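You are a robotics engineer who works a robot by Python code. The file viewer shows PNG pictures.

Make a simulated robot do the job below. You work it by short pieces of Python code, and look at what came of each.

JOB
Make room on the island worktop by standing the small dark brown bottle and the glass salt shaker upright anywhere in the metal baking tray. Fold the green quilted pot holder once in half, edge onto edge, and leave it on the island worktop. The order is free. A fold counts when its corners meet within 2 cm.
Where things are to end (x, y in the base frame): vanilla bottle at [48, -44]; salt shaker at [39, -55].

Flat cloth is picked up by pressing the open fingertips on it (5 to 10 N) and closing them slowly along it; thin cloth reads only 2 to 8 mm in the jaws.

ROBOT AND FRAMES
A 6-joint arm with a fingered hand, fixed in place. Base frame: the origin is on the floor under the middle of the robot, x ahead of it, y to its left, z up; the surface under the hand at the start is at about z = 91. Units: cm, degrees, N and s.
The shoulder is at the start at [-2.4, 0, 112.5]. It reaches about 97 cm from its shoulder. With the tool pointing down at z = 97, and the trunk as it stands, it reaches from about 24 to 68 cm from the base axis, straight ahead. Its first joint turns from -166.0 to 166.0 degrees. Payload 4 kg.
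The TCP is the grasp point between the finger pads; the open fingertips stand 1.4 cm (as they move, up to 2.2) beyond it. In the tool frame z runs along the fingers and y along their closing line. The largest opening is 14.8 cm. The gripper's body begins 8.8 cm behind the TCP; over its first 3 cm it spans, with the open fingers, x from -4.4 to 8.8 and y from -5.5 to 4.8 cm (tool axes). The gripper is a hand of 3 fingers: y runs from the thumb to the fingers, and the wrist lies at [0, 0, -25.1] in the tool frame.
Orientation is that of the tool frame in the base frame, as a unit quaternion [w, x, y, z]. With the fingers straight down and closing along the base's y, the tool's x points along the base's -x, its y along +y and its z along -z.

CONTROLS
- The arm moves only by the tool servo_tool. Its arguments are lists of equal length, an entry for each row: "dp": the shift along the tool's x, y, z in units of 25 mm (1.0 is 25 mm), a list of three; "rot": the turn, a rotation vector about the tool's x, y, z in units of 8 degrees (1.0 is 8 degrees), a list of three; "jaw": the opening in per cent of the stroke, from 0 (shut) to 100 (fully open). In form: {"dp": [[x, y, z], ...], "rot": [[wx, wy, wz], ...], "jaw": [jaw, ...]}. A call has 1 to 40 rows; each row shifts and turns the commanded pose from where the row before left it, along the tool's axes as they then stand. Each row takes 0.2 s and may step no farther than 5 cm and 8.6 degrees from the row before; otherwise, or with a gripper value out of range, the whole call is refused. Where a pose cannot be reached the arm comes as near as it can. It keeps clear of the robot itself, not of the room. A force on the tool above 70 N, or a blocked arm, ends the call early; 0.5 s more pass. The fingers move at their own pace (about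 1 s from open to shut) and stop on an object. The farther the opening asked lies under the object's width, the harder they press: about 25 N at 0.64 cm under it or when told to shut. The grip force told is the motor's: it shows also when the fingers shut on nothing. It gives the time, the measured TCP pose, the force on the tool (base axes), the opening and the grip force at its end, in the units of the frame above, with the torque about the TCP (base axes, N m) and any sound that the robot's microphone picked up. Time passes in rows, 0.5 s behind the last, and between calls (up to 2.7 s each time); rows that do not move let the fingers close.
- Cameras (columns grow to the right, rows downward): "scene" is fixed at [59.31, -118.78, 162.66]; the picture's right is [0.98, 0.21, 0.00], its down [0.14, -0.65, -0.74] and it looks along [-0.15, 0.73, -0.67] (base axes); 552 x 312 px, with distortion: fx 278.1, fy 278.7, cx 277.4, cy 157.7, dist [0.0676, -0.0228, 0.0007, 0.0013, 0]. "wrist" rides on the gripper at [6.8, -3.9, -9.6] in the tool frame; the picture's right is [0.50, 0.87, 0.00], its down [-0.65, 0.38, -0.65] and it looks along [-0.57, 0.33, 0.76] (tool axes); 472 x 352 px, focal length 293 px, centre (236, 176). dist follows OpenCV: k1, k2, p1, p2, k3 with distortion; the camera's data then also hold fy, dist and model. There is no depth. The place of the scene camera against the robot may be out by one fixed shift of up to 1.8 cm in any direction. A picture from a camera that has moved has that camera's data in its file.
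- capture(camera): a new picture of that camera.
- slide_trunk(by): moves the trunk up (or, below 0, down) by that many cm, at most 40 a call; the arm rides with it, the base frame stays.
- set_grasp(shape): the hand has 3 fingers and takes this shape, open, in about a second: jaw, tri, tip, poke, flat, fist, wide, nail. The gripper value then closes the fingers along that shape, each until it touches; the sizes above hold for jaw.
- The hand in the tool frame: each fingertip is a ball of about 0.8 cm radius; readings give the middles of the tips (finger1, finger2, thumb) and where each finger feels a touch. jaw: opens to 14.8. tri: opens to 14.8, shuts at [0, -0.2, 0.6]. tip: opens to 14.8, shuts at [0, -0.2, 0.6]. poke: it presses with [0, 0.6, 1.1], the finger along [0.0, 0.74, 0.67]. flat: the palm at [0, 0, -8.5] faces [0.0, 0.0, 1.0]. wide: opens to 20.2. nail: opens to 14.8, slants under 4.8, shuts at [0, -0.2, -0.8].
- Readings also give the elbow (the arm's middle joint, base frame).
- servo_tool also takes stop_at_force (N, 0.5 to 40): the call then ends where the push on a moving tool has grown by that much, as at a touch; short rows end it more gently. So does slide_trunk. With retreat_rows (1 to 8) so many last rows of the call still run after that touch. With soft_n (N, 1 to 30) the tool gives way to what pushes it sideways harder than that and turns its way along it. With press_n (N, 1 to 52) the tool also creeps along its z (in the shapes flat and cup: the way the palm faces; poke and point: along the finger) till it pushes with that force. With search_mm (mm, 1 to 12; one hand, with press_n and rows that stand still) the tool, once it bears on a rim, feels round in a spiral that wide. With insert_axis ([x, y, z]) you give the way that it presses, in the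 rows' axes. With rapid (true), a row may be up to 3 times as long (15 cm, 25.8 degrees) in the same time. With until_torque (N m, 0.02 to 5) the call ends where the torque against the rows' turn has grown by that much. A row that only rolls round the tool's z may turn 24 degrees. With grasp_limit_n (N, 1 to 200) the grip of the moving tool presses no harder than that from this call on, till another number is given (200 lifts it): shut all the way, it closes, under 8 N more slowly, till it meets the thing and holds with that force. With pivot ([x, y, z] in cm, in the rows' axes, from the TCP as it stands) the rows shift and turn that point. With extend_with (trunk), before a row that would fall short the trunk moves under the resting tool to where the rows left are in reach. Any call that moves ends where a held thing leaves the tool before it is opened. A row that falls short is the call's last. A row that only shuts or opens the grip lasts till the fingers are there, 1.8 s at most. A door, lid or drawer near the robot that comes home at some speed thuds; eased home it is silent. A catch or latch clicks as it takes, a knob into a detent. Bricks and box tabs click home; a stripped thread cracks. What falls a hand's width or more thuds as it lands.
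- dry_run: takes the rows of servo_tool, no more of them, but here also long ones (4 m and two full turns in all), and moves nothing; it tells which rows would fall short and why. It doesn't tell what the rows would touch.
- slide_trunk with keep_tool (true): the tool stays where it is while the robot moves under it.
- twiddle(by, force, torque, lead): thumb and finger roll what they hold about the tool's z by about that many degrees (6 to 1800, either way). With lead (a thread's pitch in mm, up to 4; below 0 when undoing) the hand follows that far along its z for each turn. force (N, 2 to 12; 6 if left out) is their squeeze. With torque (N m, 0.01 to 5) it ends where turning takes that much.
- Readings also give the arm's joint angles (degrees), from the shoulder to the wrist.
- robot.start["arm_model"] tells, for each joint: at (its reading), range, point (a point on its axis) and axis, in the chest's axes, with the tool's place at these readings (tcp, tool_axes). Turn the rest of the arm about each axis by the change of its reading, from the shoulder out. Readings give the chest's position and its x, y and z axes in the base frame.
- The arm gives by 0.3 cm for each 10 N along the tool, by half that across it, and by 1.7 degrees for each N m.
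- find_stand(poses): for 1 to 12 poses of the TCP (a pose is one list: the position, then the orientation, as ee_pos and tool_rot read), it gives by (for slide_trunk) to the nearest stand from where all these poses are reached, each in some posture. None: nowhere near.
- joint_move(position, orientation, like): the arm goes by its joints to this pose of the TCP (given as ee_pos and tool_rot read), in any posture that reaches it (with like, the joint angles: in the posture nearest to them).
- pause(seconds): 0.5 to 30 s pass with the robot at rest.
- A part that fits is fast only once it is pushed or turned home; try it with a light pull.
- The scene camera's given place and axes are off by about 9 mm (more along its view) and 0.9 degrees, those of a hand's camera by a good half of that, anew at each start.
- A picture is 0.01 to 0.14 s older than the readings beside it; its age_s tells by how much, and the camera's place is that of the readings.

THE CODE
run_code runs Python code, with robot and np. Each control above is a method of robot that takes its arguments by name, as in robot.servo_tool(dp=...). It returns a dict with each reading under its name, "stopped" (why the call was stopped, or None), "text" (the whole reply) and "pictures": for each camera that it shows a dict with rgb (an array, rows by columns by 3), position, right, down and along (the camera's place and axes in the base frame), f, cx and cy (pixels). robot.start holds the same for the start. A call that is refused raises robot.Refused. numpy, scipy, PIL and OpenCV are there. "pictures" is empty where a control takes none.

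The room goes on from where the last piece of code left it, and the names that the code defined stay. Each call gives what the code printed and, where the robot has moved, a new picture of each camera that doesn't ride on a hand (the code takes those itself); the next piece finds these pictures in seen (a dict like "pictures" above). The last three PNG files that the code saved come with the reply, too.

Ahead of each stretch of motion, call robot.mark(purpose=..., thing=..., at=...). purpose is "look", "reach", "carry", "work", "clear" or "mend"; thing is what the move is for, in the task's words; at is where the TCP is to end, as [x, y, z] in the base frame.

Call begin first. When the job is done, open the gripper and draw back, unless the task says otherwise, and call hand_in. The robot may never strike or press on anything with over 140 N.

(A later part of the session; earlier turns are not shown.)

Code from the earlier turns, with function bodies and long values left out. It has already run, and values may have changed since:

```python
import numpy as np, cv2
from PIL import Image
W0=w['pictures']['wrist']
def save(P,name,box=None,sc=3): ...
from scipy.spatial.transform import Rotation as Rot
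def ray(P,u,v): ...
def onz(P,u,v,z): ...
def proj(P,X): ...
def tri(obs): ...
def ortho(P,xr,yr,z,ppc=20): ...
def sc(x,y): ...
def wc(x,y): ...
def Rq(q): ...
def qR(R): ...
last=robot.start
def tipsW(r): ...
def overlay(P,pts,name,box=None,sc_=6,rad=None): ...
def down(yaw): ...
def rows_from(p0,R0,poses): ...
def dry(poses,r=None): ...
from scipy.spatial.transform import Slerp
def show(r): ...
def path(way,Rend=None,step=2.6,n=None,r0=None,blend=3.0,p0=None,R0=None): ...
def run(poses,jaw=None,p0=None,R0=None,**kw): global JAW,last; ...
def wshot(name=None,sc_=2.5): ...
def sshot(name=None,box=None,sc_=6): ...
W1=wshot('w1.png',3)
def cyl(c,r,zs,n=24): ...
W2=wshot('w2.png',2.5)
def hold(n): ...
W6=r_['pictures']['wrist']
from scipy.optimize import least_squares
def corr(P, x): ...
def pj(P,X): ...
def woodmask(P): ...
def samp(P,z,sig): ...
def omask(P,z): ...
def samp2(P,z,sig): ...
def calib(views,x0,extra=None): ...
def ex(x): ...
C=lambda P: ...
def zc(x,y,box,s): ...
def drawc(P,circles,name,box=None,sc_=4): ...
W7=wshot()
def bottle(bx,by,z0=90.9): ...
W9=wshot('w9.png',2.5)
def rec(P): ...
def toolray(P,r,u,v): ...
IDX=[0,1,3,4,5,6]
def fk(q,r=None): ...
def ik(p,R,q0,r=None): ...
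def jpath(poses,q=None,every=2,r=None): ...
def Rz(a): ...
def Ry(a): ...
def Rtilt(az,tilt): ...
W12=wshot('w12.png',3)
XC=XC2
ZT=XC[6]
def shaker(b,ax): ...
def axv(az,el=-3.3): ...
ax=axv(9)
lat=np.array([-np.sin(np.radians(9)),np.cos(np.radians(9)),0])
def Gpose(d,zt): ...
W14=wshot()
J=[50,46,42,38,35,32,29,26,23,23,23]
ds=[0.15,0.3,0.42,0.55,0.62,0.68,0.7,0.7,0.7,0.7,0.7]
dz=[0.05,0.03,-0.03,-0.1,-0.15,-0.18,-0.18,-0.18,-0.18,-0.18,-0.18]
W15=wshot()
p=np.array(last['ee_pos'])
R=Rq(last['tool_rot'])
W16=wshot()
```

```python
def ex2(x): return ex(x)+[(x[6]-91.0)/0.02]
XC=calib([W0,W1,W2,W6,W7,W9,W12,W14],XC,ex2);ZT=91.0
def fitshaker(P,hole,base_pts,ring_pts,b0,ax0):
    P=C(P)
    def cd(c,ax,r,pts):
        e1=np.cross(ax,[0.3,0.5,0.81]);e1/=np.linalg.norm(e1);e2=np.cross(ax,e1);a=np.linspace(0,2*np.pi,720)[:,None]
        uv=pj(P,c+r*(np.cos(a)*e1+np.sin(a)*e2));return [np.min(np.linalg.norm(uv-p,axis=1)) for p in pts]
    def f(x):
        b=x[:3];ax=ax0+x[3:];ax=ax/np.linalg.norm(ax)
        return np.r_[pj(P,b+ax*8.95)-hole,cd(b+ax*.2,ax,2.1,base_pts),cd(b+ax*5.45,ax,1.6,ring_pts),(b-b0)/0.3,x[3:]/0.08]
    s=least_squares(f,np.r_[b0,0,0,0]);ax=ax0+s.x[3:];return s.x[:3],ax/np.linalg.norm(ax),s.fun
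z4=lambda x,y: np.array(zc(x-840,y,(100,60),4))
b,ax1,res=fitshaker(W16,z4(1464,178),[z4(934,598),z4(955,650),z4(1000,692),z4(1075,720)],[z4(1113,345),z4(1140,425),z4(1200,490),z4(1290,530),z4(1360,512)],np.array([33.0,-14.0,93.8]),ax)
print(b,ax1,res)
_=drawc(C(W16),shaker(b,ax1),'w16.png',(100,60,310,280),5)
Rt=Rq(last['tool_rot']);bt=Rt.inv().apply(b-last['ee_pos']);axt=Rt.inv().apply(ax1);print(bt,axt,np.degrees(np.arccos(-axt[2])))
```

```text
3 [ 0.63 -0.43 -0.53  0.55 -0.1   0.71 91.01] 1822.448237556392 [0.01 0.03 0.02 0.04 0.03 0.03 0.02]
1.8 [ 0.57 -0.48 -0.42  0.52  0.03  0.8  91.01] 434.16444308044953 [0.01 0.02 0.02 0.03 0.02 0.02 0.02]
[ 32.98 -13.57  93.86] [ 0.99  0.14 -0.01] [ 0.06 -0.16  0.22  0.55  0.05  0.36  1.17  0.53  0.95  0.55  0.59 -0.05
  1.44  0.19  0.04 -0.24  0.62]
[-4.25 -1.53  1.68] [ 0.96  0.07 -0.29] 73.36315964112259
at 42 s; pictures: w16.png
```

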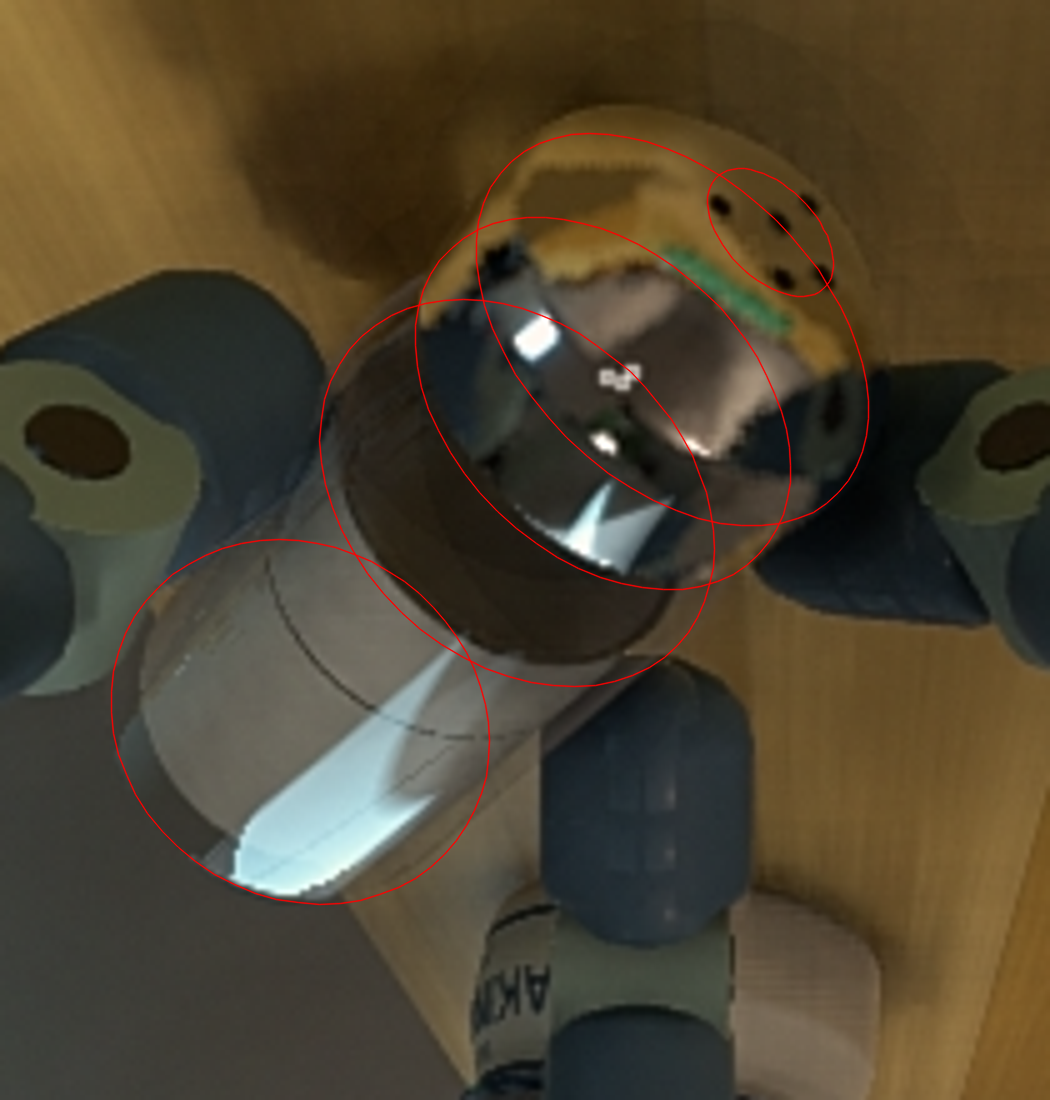

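```python
def finalR(axt,phi,lean):
    up=Rz(phi).apply([np.sin(np.radians(lean)),0,np.cos(np.radians(lean))]);fw=Rz(phi).apply([1,0,0])
    return Rot.align_vectors([up,fw],[axt,[0,0,1]],weights=[1e4,1])[0]
Rf=finalR(axt,-24,5.5);print(Rf.as_matrix())
Pf=np.array([39,-55,91.3+0.2])-Rf.apply(bt);print(Pf)
def handpts(r1,r2,rt):
    out=[]
    for r,a in ((r1,30),(r2,150),(rt,270)):
        e=np.array([np.cos(np.radians(a)),np.sin(np.radians(a)),0])
        out+=[(e*r+[0,0,.6],1.0),(e*np.interp(r,[.8,2.5,4.1,5.2,8.2],[2.9,4.3,5.5,6.3,8.3])+[0,0,-1.4],.95),(e*np.interp(r,[.8,2.5,4.1,5.2,8.2],[4.7,5.46,6.2,6.5,7.2])+[0,0,-4.65],1.1)]
    out+=[(np.array([0,0,-10.]),4.8),(np.array([6.8,-3.9,-9.6]),2.2),(np.array([0,0,-25.]),5.5)]
    return out
def lows(p,R,r=(2,1.9,3.3)): return np.array([(p+R.apply(c))[2]-rad for c,rad in handpts(*r)])
for rr in (1.9,3.0,3.45,4.0,4.5): print(rr,lows(Pf,Rf,(rr,rr,rr))-91.3)
CP=path([[37.7,-15.5,99.5],[37.2,-36,101],Pf+[-0.2,0.5,4.6],Pf+[0,0,1.0]],Rf,step=2.4,blend=3.5)
# turn mostly after leaving the island's edge
n=len(CP);sl=Slerp([0,1],Rot.concatenate([Rq(last['tool_rot']),Rf]));u=np.clip((np.arange(1,n+1)/n-0.12)/0.80,0,1);u=0.5*u+0.5*u*u*(3-2*u)
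CP=[(p,sl(t)) for (p,_),t in zip(CP,u)]
for p,R in CP[::2]: print(p,lows(p,R).min().round(1),((p+R.apply(bt))[2]-2.1*np.sqrt(1-R.apply(axt)[2]**2)).round(1))
q=jpath(CP,every=3);print(n,dry(CP))
```

```text
[[ 0.37 -0.38  0.85]
 [-0.09 -0.92 -0.38]
 [ 0.92  0.07 -0.38]]
[ 38.58 -56.15  96.16]
1.9 [ 5.22  7.61  9.84  2.18  1.52  1.53  3.52  4.19  5.18  3.83 12.31  8.78]
3.0 [ 6.14  8.34 10.26  1.34  0.85  1.15  3.44  4.14  5.15  3.83 12.31  8.78]
3.45 [ 6.51  8.62 10.43  0.99  0.59  0.99  3.41  4.12  5.13  3.83 12.31  8.78]
4.0 [ 6.97  8.96 10.64  0.57  0.28  0.79  3.38  4.09  5.12  3.83 12.31  8.78]
4.5 [ 7.39  9.26 10.77  0.18 -0.    0.67  3.35  4.07  5.11  3.83 12.31  8.78]
[ 37.76 -14.23  94.61] 92.5 92.1
[ 37.74 -14.65  96.21] 94.1 93.7
[ 37.68 -16.35  98.99] 97.1 96.1
[ 37.57 -20.74  99.88] 98.1 96.5
[ 37.46 -25.4  100.22] 98.3 96.2
[ 37.34 -30.06 100.57] 98.6 96.0
[ 37.26 -34.72 100.88] 98.8 95.9
[ 37.4  -39.38 100.96] 98.7 95.7
[ 37.68 -44.05 100.9 ] 98.5 95.5
[ 37.96 -48.71 100.85] 98.3 95.5
[ 38.23 -53.22 100.74] 97.9 95.6
[ 38.46 -55.86  99.14] 95.9 94.2
[ 38.55 -56.1   97.55] 94.2 92.7
0 [ 37.8 -14.2  94.6] [ 15.  25. 106.  -7.  57.  67.] 0.0
3 [ 37.7 -15.1  97.6] [ 17.  21. 106.  -7.  58.  66.] 0.0
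6 [ 37.6 -20.7  99.9] [ 25.  16. 110.  -4.  50.  60.] 0.0
9 [ 37.4 -27.7 100.4] [ 36.  14. 113.   6.  36.  47.] 0.0
12 [ 37.3 -34.7 100.9] [ 47.  15. 116.  36.  25.  16.] 0.0
15 [ 37.5 -41.7 100.9] [ 56.  21. 116.  81.  27. -29.] 0.0
18 [ 38.  -48.7 100.8] [ 63.  29. 111. 106.  37. -51.] 0.0
21 [ 38.4 -55.  100.2] [ 66.  39. 104. 116.  47. -57.] 0.0
24 [ 38.6 -56.1  97.6] [ 67.  45. 103. 124.  53. -63.] 0.0
25 [ 38.6 -56.1  97.2] [ 66.  45. 102. 124.  53. -63.] 0.0
26 every row is in reach
fingertips at the last pose, as now bent (base frame): [[39.2, -57.5, 98.8], [38.0, -57.3, 95.8], [40.5, -53.3, 96.8]]
at 42 s; pictures: scene
```

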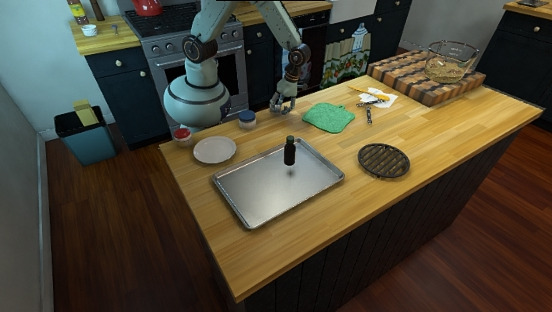

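```python
robot.mark(purpose="carry",thing="glass salt shaker",at=list(Pf))
CP=path([[37.7,-15.5,99.5],[37.2,-36,101],Pf+[-0.2,0.5,4.6],Pf+[0,0,1.0]],Rf,n=29,blend=3.5)
n=len(CP);u=np.clip((np.arange(1,n+1)/n-0.12)/0.80,0,1);u=0.6*u+0.4*u*u*(3-2*u)
CP=[(p,sl(t)) for (p,_),t in zip(CP,u)]
r=run(CP);print(r['joint angles'])
W17=wshot('w17.png',2.5);S17=sshot('s17.png',(190,110,330,230),8)
save(np.concatenate([W16['rgb'][60:280,100:310],W17['rgb'][60:280,100:310]],1),'cmp.png',None,4)
```

```text
{'stopped': None, 'time_s': 47.9, 'ee_pos': [38.77, -56.25, 97.29], 'tool_rot': [0.135, 0.817, -0.144, 0.542], 'ft_force': [0.1, 0.7, -0.9], 'torque': [0.0, -0.04, -0.02], 'finger_gap': 4.56, 'grasp_force': 24.7, 'fingertips': [[1.61, 1.11, 0.27], [-1.49, 1.14, 0.24], [0.0, -3.37, 0.5]]}
{'touch': [[1.72, 0.66, 0.27], [-1.59, 0.76, 1.12], [-0.09, -3.0, 0.54]], "joints allow a turn about the tool's z of": [230.0, -110.0]}
[66.2, 45.0, 0.0, 102.1, 124.1, 53.1, -63.0]
at 48 s; pictures: scene, w17.png, s17.png, cmp.png
```

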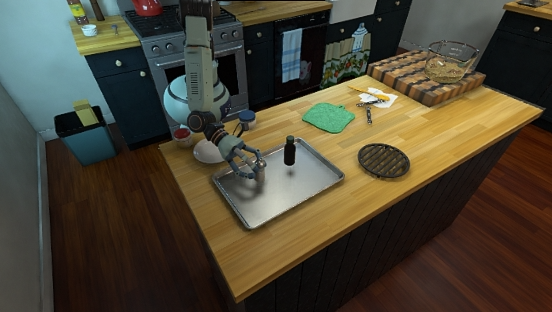

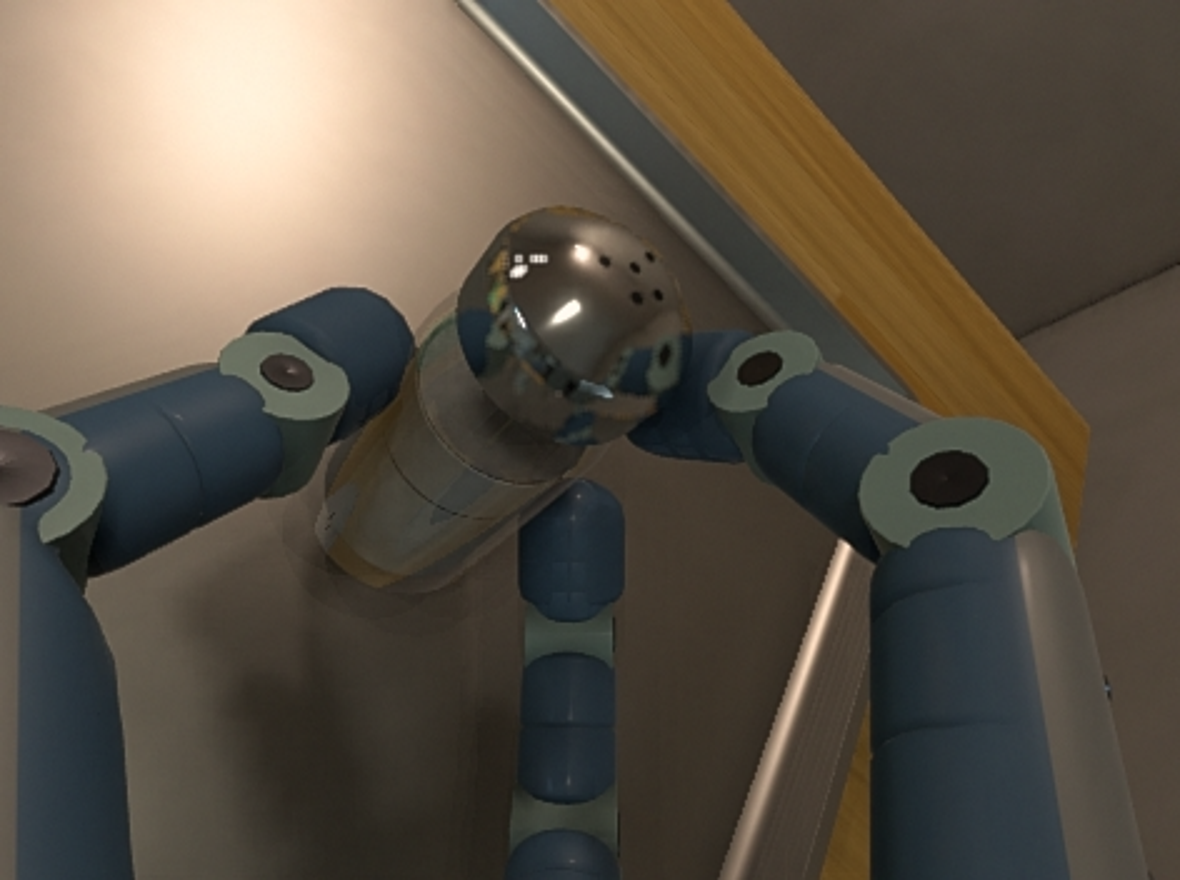

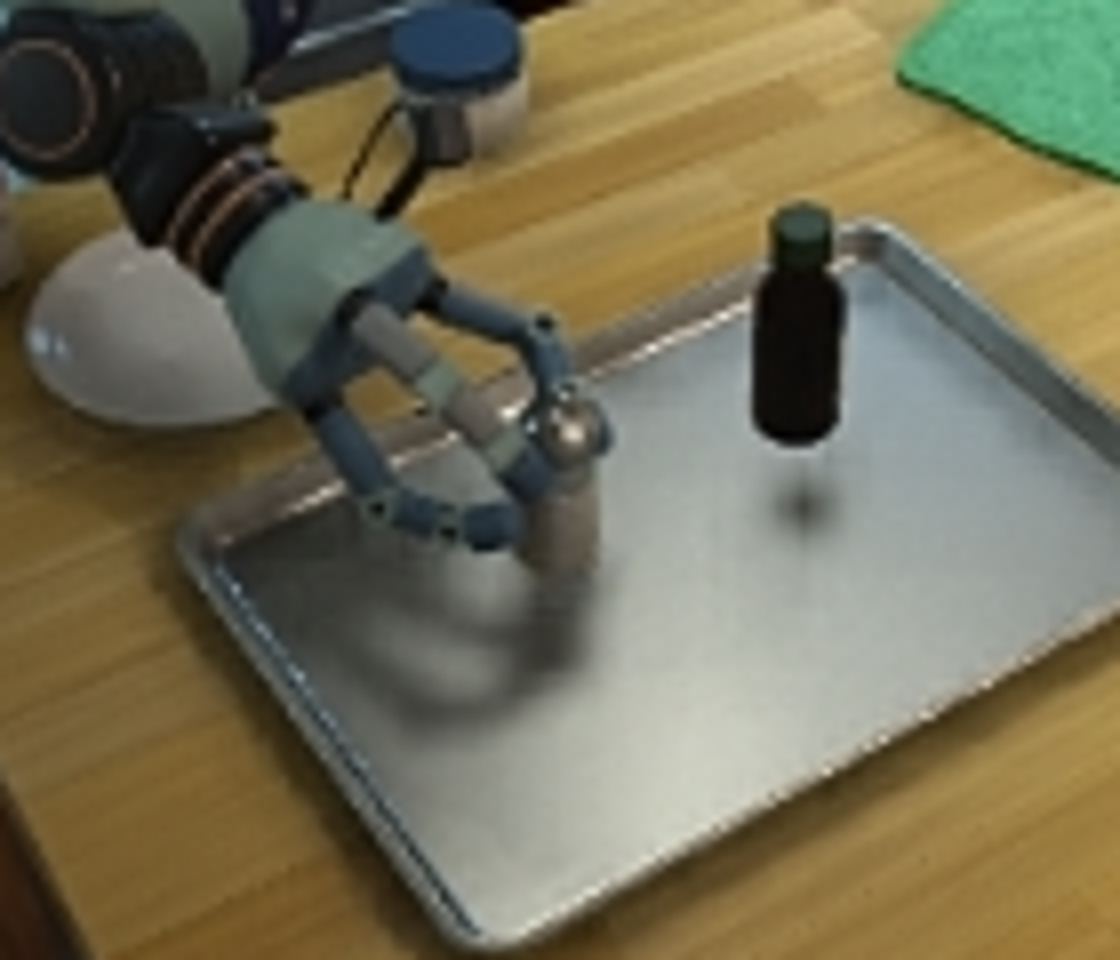

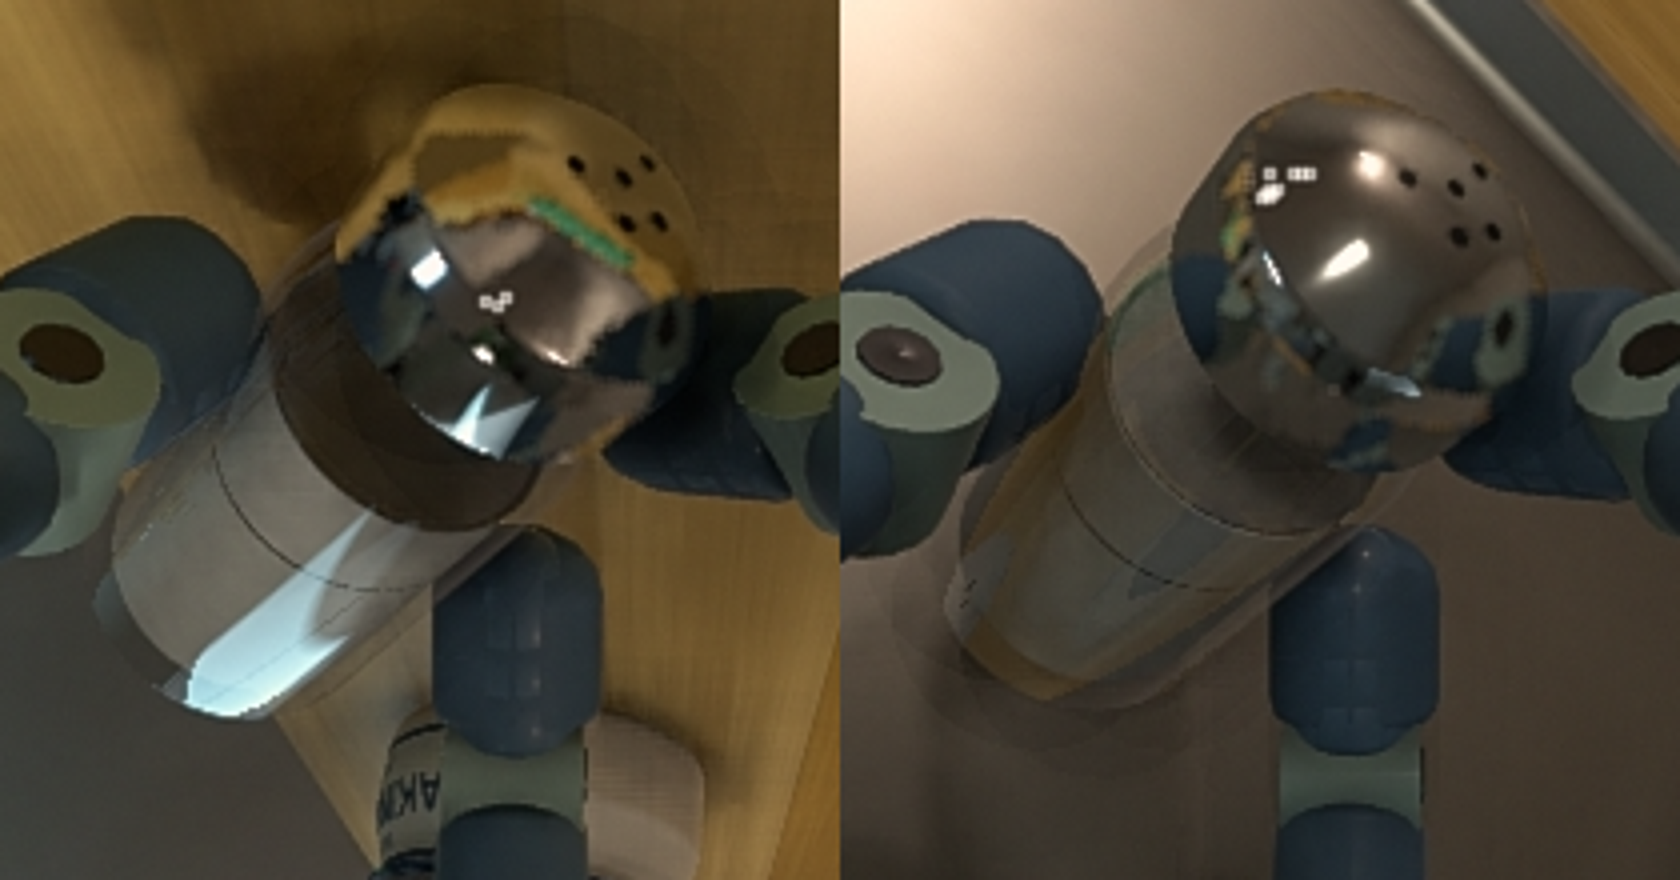

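```python
p=np.array(last['ee_pos']);R=Rq(last['tool_rot'])
r=run([(p-[0,0,z],R) for z in np.r_[0.3,0.6,np.arange(0.8,2.0,0.15)]],stop_at_force=3)
W18=wshot();S18=sshot('s18.png',(220,140,300,210),12)
save(np.concatenate([W17['rgb'][60:280,100:310],W18['rgb'][60:280,100:310]],1),'cmp.png',None,4)
print(lows(np.array(last['ee_pos']),Rq(last['tool_rot']))-91.3)
```

```text
{'stopped': "stopped in row 5: the force on the tool changed by as much as was asked; the commanded pose now lies on the row's line, as far along as the tool got", 'time_s': 49.4, 'ee_pos': [38.79, -56.33, 96.61], 'tool_rot': [0.134, 0.816, -0.144, 0.543], 'ft_force': [0.0, -0.1, 0.5], 'torque': [0.0, 0.01, -0.01], 'finger_gap': 4.56, 'grasp_force': 25.1, 'fingertips': [[1.61, 1.11, 0.27], [-1.49, 1.14, 0.24], [0.0, -3.37, 0.5]]}
{'touch': [[1.71, 0.6, 0.22], [-1.44, 0.76, 1.19], [-0.03, -2.91, 0.4]], "joints allow a turn about the tool's z of": [230.0, -110.0], 'stopped in row 5': "the force on the tool changed by as much as was asked; the commanded pose now lies on the row's line, as far along as the tool got"}
[ 5.75  8.12 10.31  2.62  1.95  1.95  3.88  4.58  5.59  4.25 12.75  9.16]
at 49 s; pictures: scene, s18.png, cmp.png
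```

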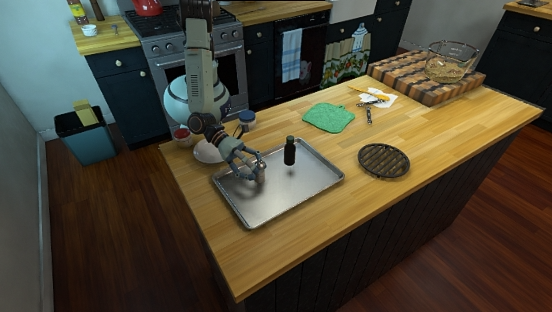

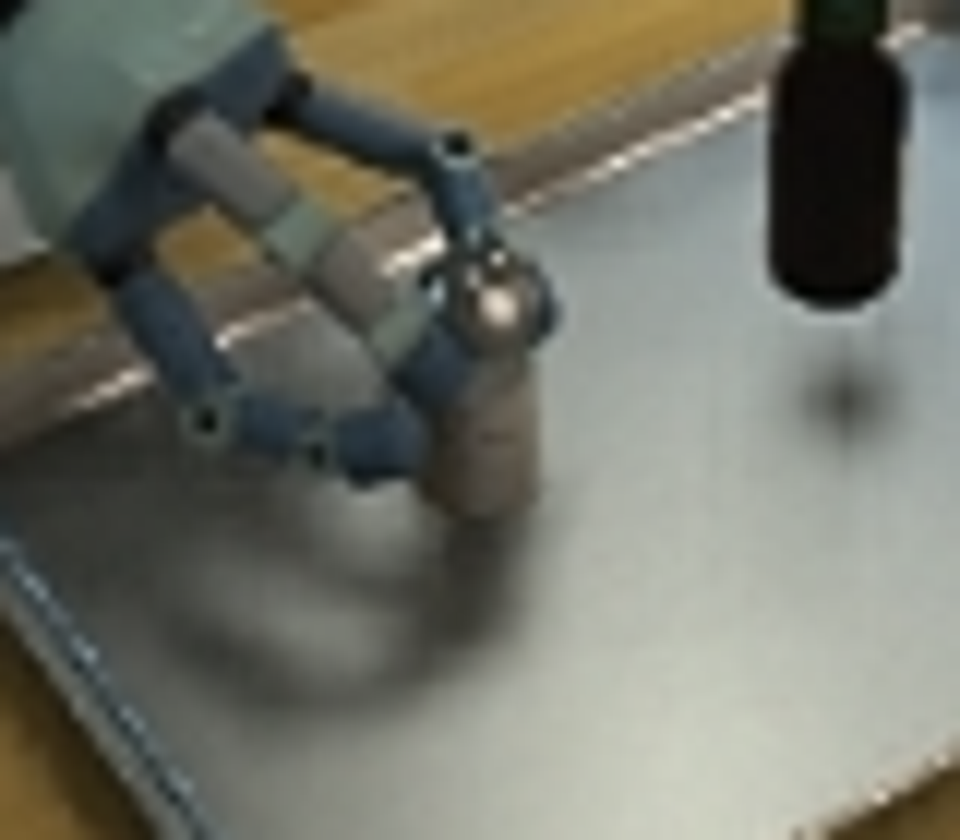

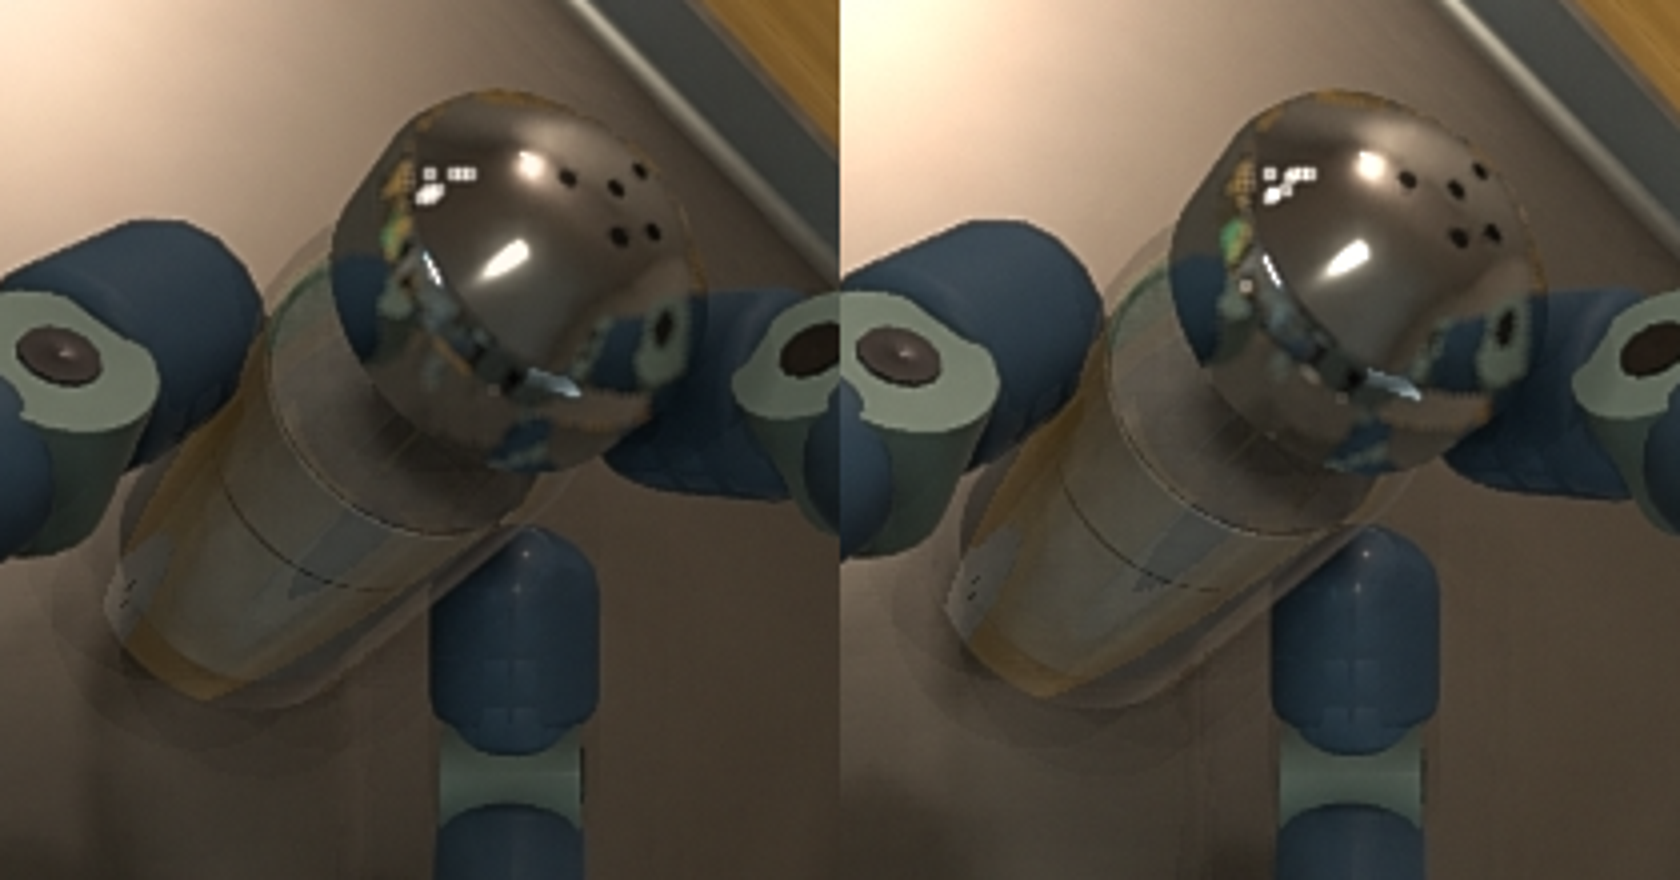

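```python
robot.mark(purpose="clear",thing="glass salt shaker",at=[38.5,-56,104])
p=np.array(last['ee_pos']);R=Rq(last['tool_rot'])
fw=Rz(-24).apply([1,0,0]);side=Rz(-24).apply([0,1,0]);piv=p+R.apply(bt)+fw*2.0;piv[2]=91.45
def unlean(a):
    T=Rot.from_rotvec(-side*np.radians(a));return piv+T.apply(p-piv),T*R
J=[24,27,31,34,37,41,45,50,54];A_=[1.3,2.5,2.5,2.5,2.5,2.5,2.5,2.5,2.5];Y=[0,-.03,-.15,-.3,-.35,-.3,-.2,-.1,0];U=[0,0,0,0.03,0.12,0.3,0.65,1.15,1.8]
P_=[]
for a,y,u_ in zip(A_,Y,U):
    pp,RR=unlean(a);P_.append((pp+RR.apply([0,y,0])+[0,0,u_],RR))
r=run(P_,jaw=J)
W19=wshot('w19.png');S19=sshot('s19.png',(220,130,310,210),12)
```

```text
{'stopped': None, 'time_s': 52.0, 'ee_pos': [38.65, -56.09, 98.17], 'tool_rot': [0.138, 0.805, -0.142, 0.559], 'ft_force': [0.2, 0.0, 0.1], 'torque': [-0.02, 0.0, -0.03], 'finger_gap': 7.9, 'grasp_force': 0.1, 'fingertips': [[4.13, 2.39, 0.59], [-4.14, 2.4, 0.53], [0.0, -4.78, 0.62]]}
{"joints allow a turn about the tool's z of": [230.0, -100.0]}
at 52 s; pictures: scene, w19.png, s19.png
```

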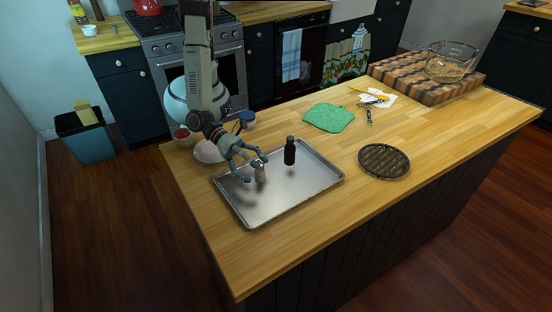

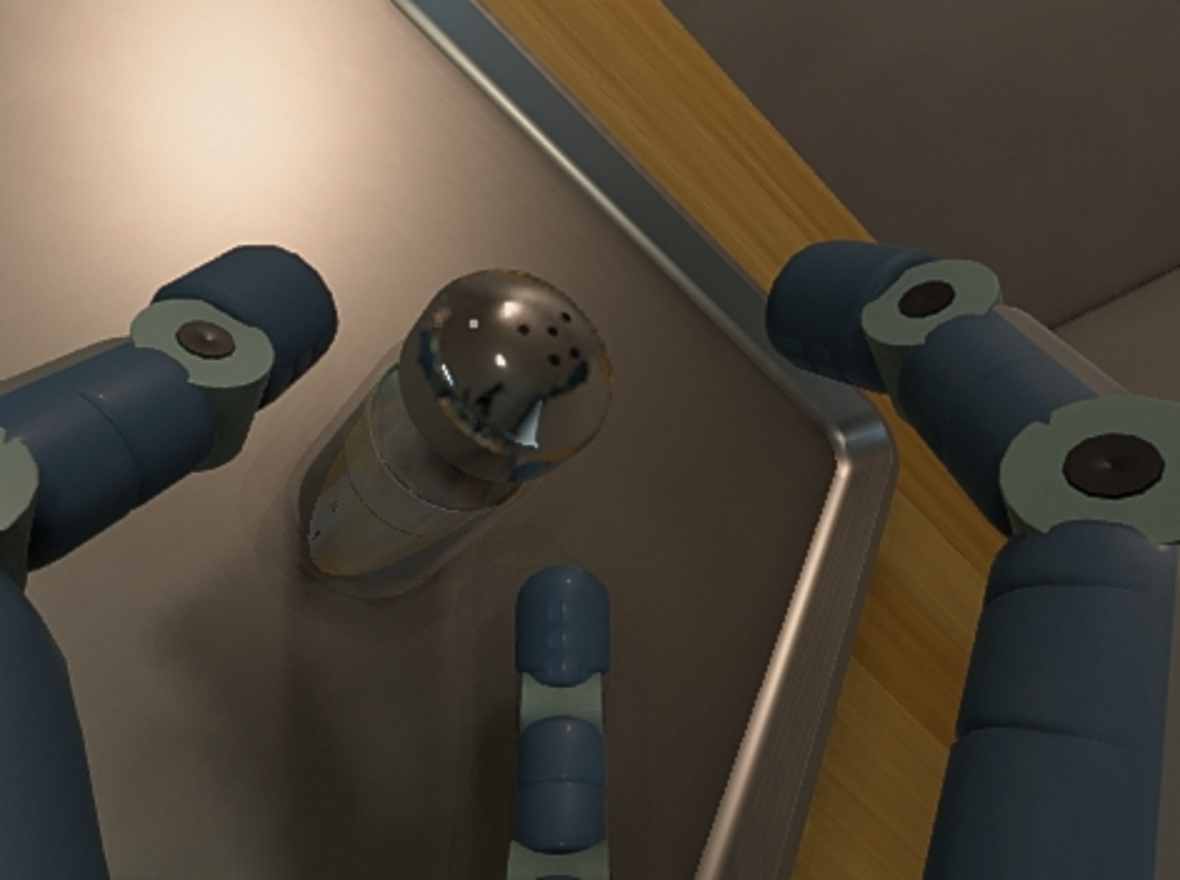

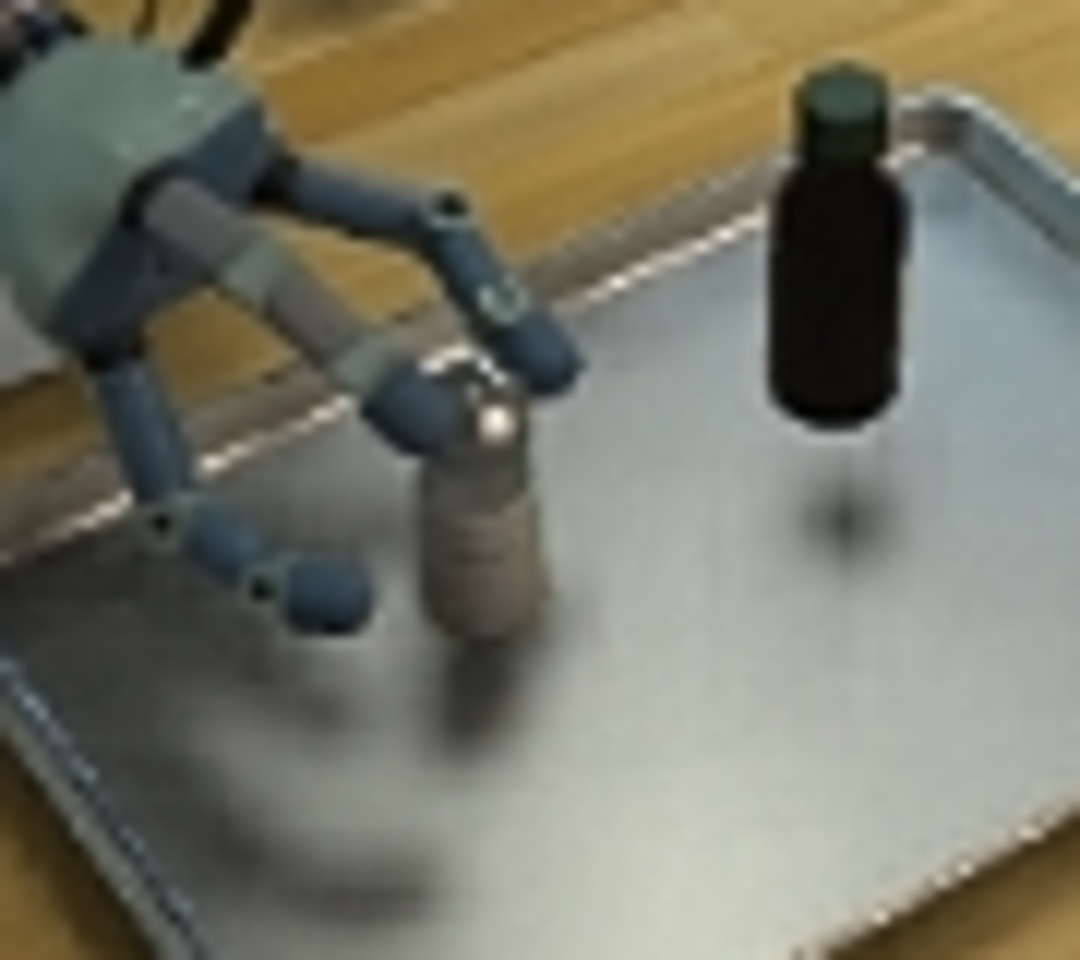

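```python
print('shaker top',onz(C(W19),*zc(553,330,(0,0),2.5),91.4+9.1))
print('spot',tri([(C(W0),*wc(893,636)),(C(W1),*wc(776,753)),(C(W7),*wc(364,599))]))
Image.fromarray(ortho(C(W0),(44,78),(-27,5),91.7,34)).save('o1.png')
Image.fromarray(ortho(C(W1),(44,78),(-27,5),91.7,34)).save('o2.png')
Image.fromarray(ortho(C(W7),(44,78),(-27,5),91.7,34)).save('o3.png')
```

```text
shaker top [ 39.59 -54.86 100.5 ]
spot (array([59.73, -6.11, 91.76]), [0.16, 0.07, 0.12])
at 52 s; pictures: o1.png, o2.png, o3.png
```

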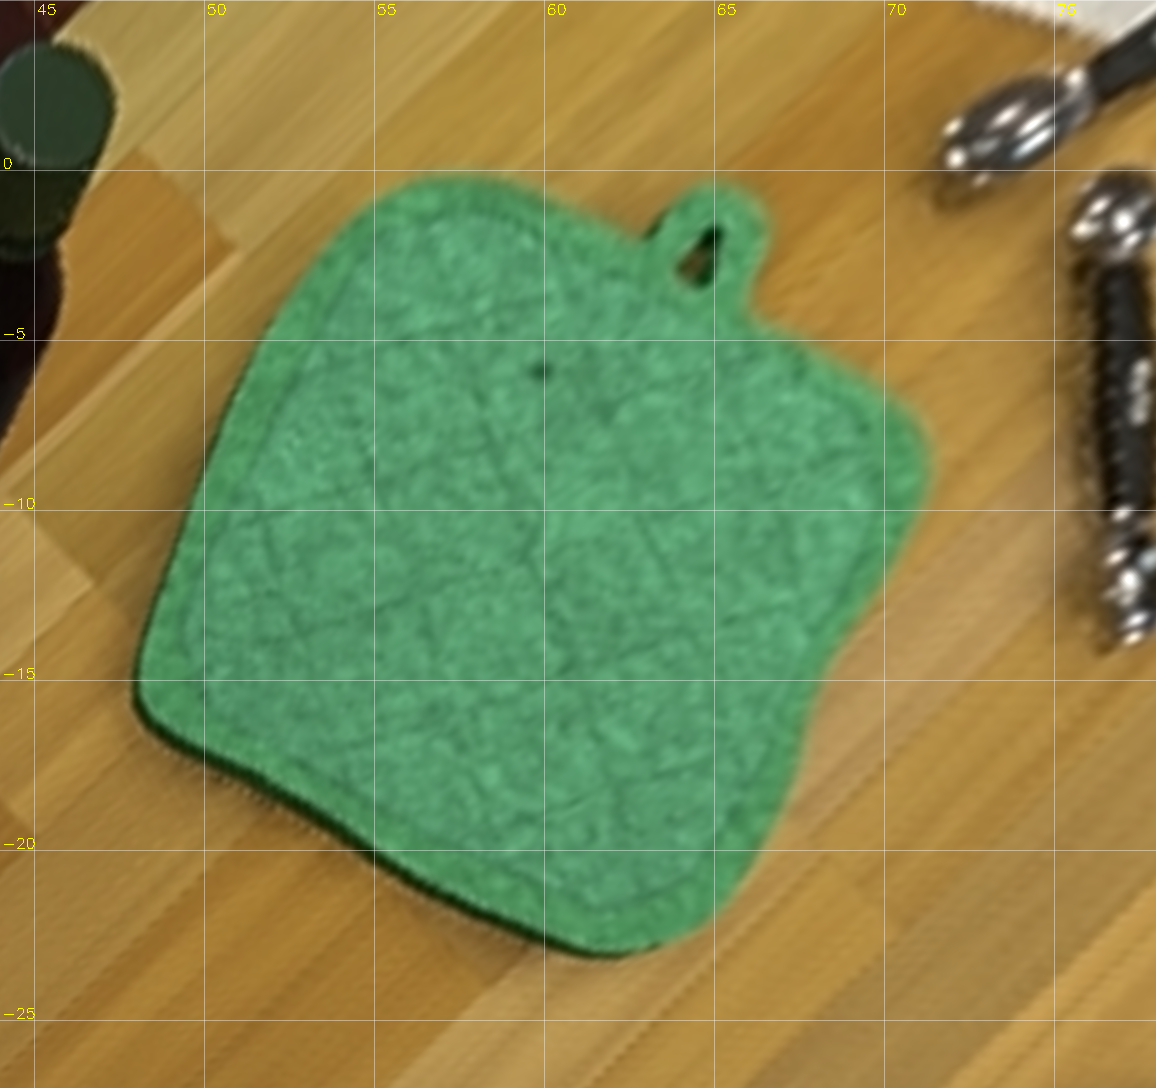

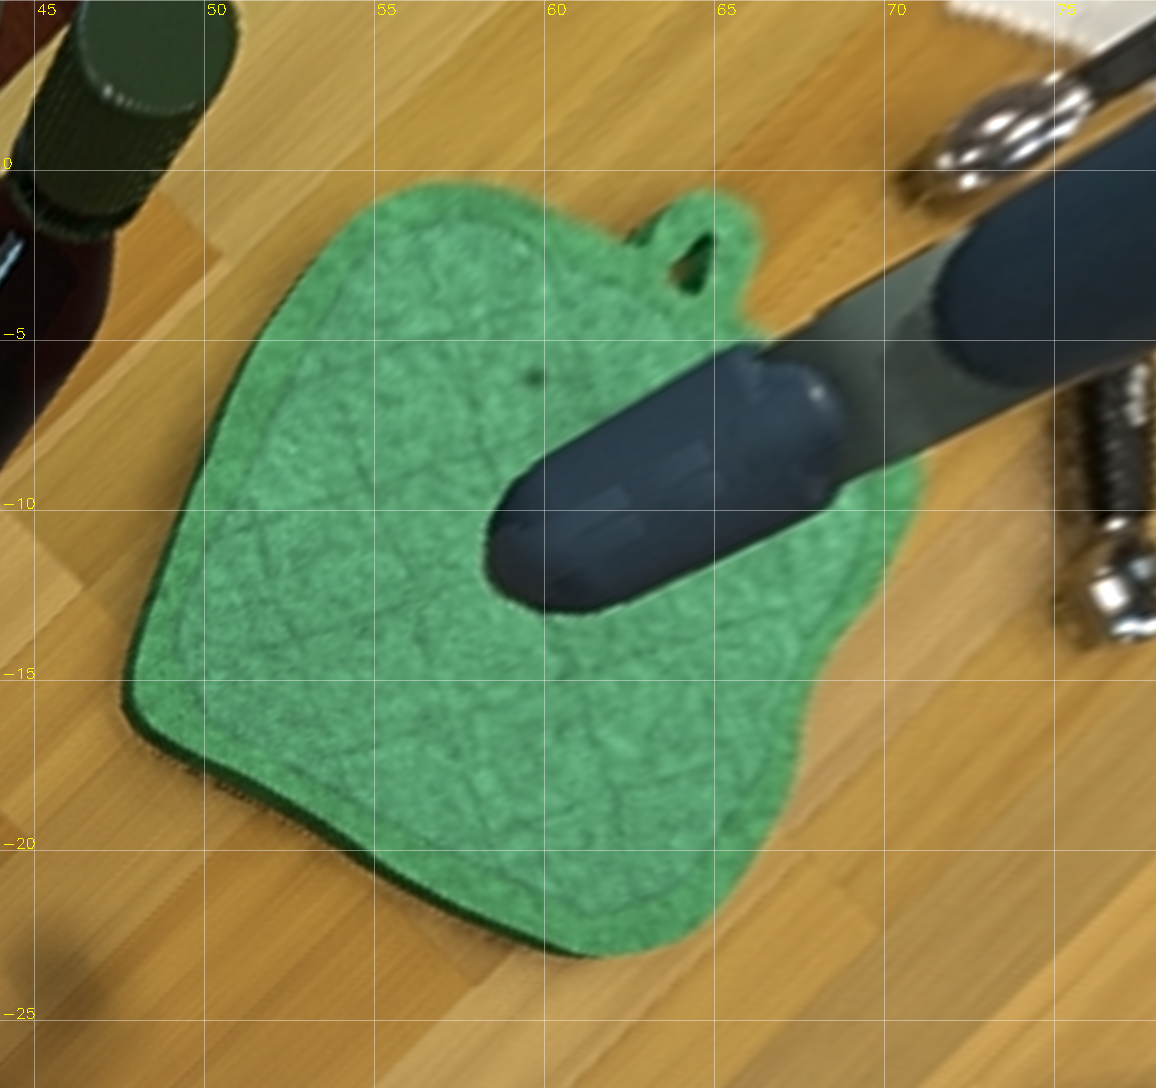

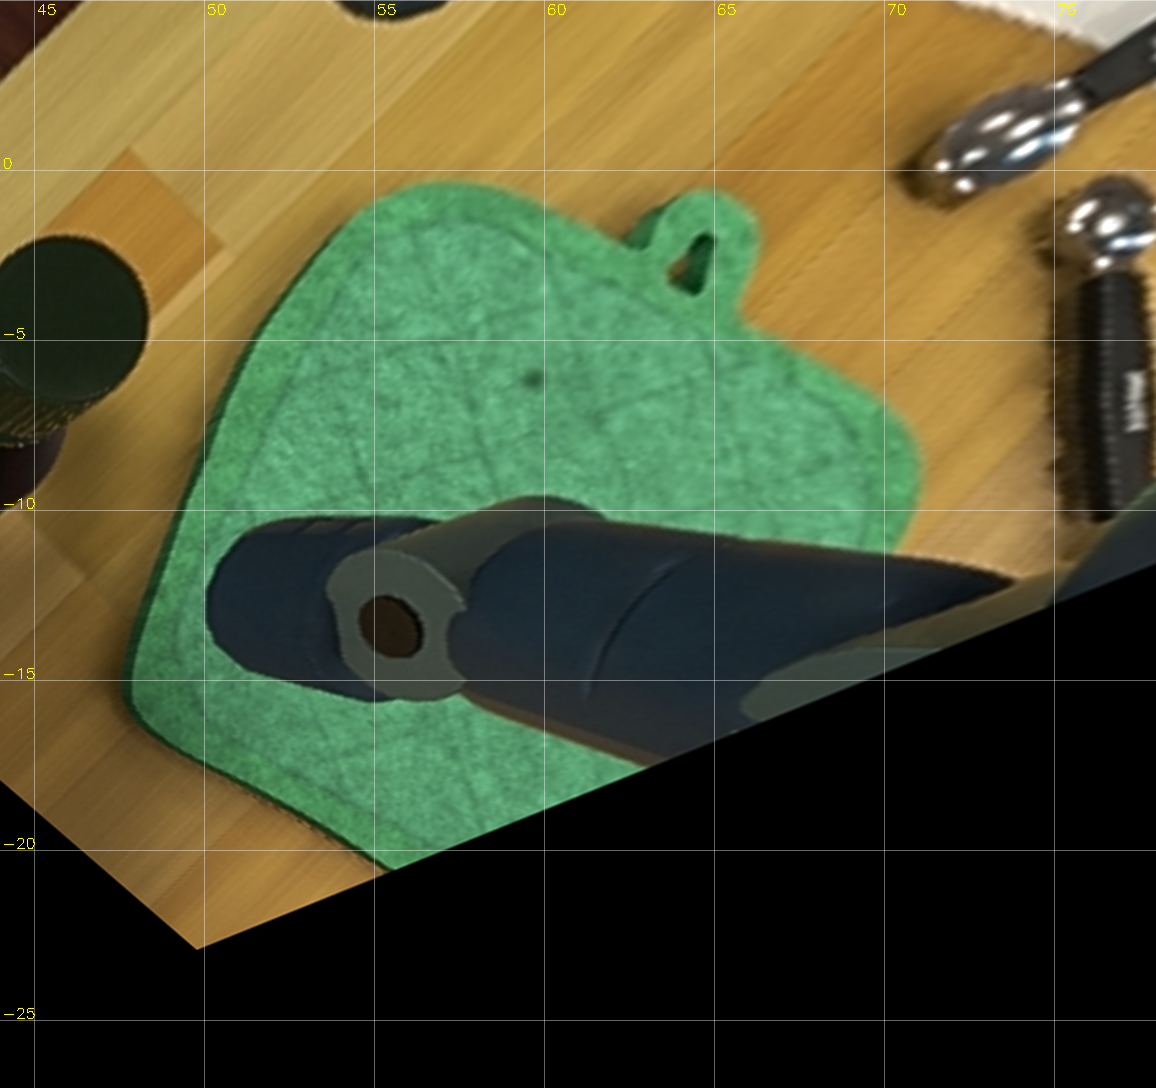

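```python
c0=np.array([59.35,-11.8,0]);U_=Rz(-25).apply([1,0,0]);V_=Rz(-25).apply([0,1,0])
def uv(u,v,z): return c0+U_*u+V_*v+[0,0,z]
def lean(a): return Rot.from_rotvec(V_*np.radians(a))   # a>0: wrist leans toward +u
for u,a in ((7,0),(8,0),(8.9,0),(8.9,3),(12,0)):
    p,R=uv(u,0,93),lean(a)*down(-115)
    q,e=ik(p,R,[12,55,0,40,0,75,0]);print(u,a,p,q[IDX].round(0),round(e,2),robot.find_stand(poses=[list(p)+qR(R)])['text'])
for u,a,z in ((-9,-3,93),(0,0,99),(3.6,0,95),(3.6,15,95),(8.6,-10,95)):
    for psi in (65,-175):
        p,R=uv(u,0,z),lean(a)*down(psi)
        q,e=ik(p,R,[12,45,0,60,0,65,-101-psi]);print(psi,u,a,p,q[IDX].round(0),round(e,2))
```

```text
7 0 [ 65.69 -14.76  93.  ] [13. 58. 42.  2. 72. 12.] 0.0 by: None
8 0 [ 66.6  -15.18  93.  ] [13. 61. 36.  2. 76. 12.] 0.0 by: None
8.9 0 [ 67.42 -15.56  93.  ] [13. 65. 28.  2. 80. 12.] 0.0 by: None
8.9 3 [ 67.42 -15.56  93.  ] [13. 73. 12.  2. 90. 12.] 0.45 by: None
12 0 [ 70.23 -16.87  93.  ] [13. 73. 12.  2. 86. 12.] 1.77 by: None
65 -9 -3 [51.19 -8.   93.  ] [   8.   30.   98.    0.   42. -164.] 0.0
-175 -9 -3 [51.19 -8.   93.  ] [ 8. 30. 98.  0. 42. 76.] 0.0
65 0 0 [ 59.35 -11.8   99.  ] [  11.   40.   68.    2.   65. -167.] 0.0
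-175 0 0 [ 59.35 -11.8   99.  ] [11. 40. 68.  2. 65. 73.] 0.0
65 3.6 0 [ 62.61 -13.32  95.  ] [  12.   49.   58.    2.   66. -168.] 0.0
-175 3.6 0 [ 62.61 -13.32  95.  ] [12. 49. 58.  2. 66. 72.] 0.0
65 3.6 15 [ 62.61 -13.32  95.  ] [  13.   72.   12.    5.  103. -168.] 0.45
-175 3.6 15 [ 62.61 -13.32  95.  ] [ 13.  72.  12.   5. 103.  72.] 0.44
65 8.6 -10 [ 67.14 -15.43  95.  ] [  12.   50.   55.   -1.   58. -166.] 0.0
-175 8.6 -10 [ 67.14 -15.43  95.  ] [12. 50. 55. -1. 58. 74.] 0.0
at 52 s; pictures: scene
```

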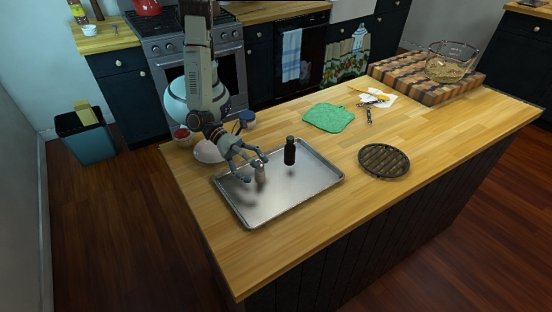

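```python
Rp=down(-115)
Hp=uv(7.6,0.1,96.5)
p=np.array(last['ee_pos']);R=Rq(last['tool_rot'])
AP=path([p-fw*4.2+[0,0,3.5],[36.5,-45,108.5],[56,-21,105.5],Hp],Rp,n=31,blend=6)
n=len(AP);sl=Slerp([0,1],Rot.concatenate([R,Rp]));u=np.clip((np.arange(1,n+1)/n-0.13)/0.72,0,1);u=0.6*u+0.4*u*u*(3-2*u)
AP=[(p_,sl(t)) for (p_,_),t in zip(AP,u)]
def clear(p,R,r,c,rad,top):
    m=1e9
    for cc,rr in handpts(r,r,r):
        X=p+R.apply(cc);dh=max(np.hypot(X[0]-c[0],X[1]-c[1])-rad,0);dv=max(X[2]-top,0);m=min(m,np.hypot(dh,dv)-rr)
    return round(m,1)
print([(float(clear(p_,R_,4.8,(39.4,-55),2.0,100.6)),float(clear(p_,R_,4.8,(48,-44),2.1,102.8))) for p_,R_ in AP])
q=jpath(AP,every=2);print(dry(AP+[(uv(8.4,0.1,92.6),Rp)]))
dp,rot=rows_from(last['ee_pos'],R,AP);print(np.linalg.norm(dp,axis=1).max()*2.5,np.linalg.norm(rot,axis=1).max()*8)
```

```text
[(0.5, 7.3), (0.5, 7.6), (0.7, 8.0), (1.2, 8.4), (2.4, 8.6), (2.9, 8.3), (3.1, 7.9), (3.9, 7.8), (5.2, 7.9), (6.6, 8.1), (8.0, 8.4), (9.4, 6.9), (10.8, 5.6), (12.2, 4.8), (13.9, 4.6), (15.8, 5.3), (17.9, 6.4), (20.1, 7.6), (22.3, 9.3), (24.7, 11.3), (27.0, 13.4), (29.2, 15.4), (31.3, 17.3), (33.3, 19.1), (35.1, 20.9), (36.8, 22.6), (38.1, 23.9), (39.0, 24.9), (39.6, 25.6), (40.1, 26.0), (40.4, 26.3)]
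0 [ 38.4 -56.   98.4] [ 67.  44. 103. 125.  56. -64.] 0.0
2 [ 37.3 -55.5  99.4] [ 68.  43. 106. 124.  57. -64.] 0.0
4 [ 35.7 -54.1 101.5] [ 70.  38. 109. 119.  56. -63.] 0.0
6 [ 35.5 -50.7 104.3] [ 70.  31. 112. 110.  53. -60.] 0.0
8 [ 36.6 -46.5 106.9] [ 68.  24. 114. 100.  49. -56.] 0.0
10 [ 38.9 -42.2 108. ] [ 63.  19. 114.  89.  45. -49.] 0.0
12 [ 42.  -38.3 107.7] [ 56.  17. 111.  77.  40. -41.] 0.0
14 [ 45.1 -34.4 107.2] [ 49.  17. 107.  60.  38. -29.] 0.0
16 [ 48.3 -30.5 106.7] [ 41.  19. 101.  43.  39. -15.] 0.0
18 [ 51.4 -26.6 106.2] [34. 21. 93. 27. 44. -3.] 0.0
20 [ 54.7 -22.9 105.4] [27. 26. 84. 16. 52.  5.] 0.0
22 [ 58.2 -19.9 103.4] [21. 34. 73.  9. 60.  9.] 0.0
24 [ 61.5 -17.7 100.7] [17. 43. 59.  4. 68. 10.] 0.0
26 [ 64.1 -16.2  98.4] [14. 52. 46.  2. 75. 10.] 0.0
28 [ 65.6 -15.3  97.1] [13. 56. 39.  2. 77. 12.] 0.0
30 [ 66.3 -14.9  96.5] [13. 58. 36.  2. 79. 12.] 0.0
every row is in reach
fingertips at the last pose, as now bent (base frame): [[70.7, -12.5, 92.1], [67.3, -20.0, 92.1], [62.5, -13.2, 92.0]]
2.5172608643410435 5.687842187132499
at 52 s; pictures: scene
```

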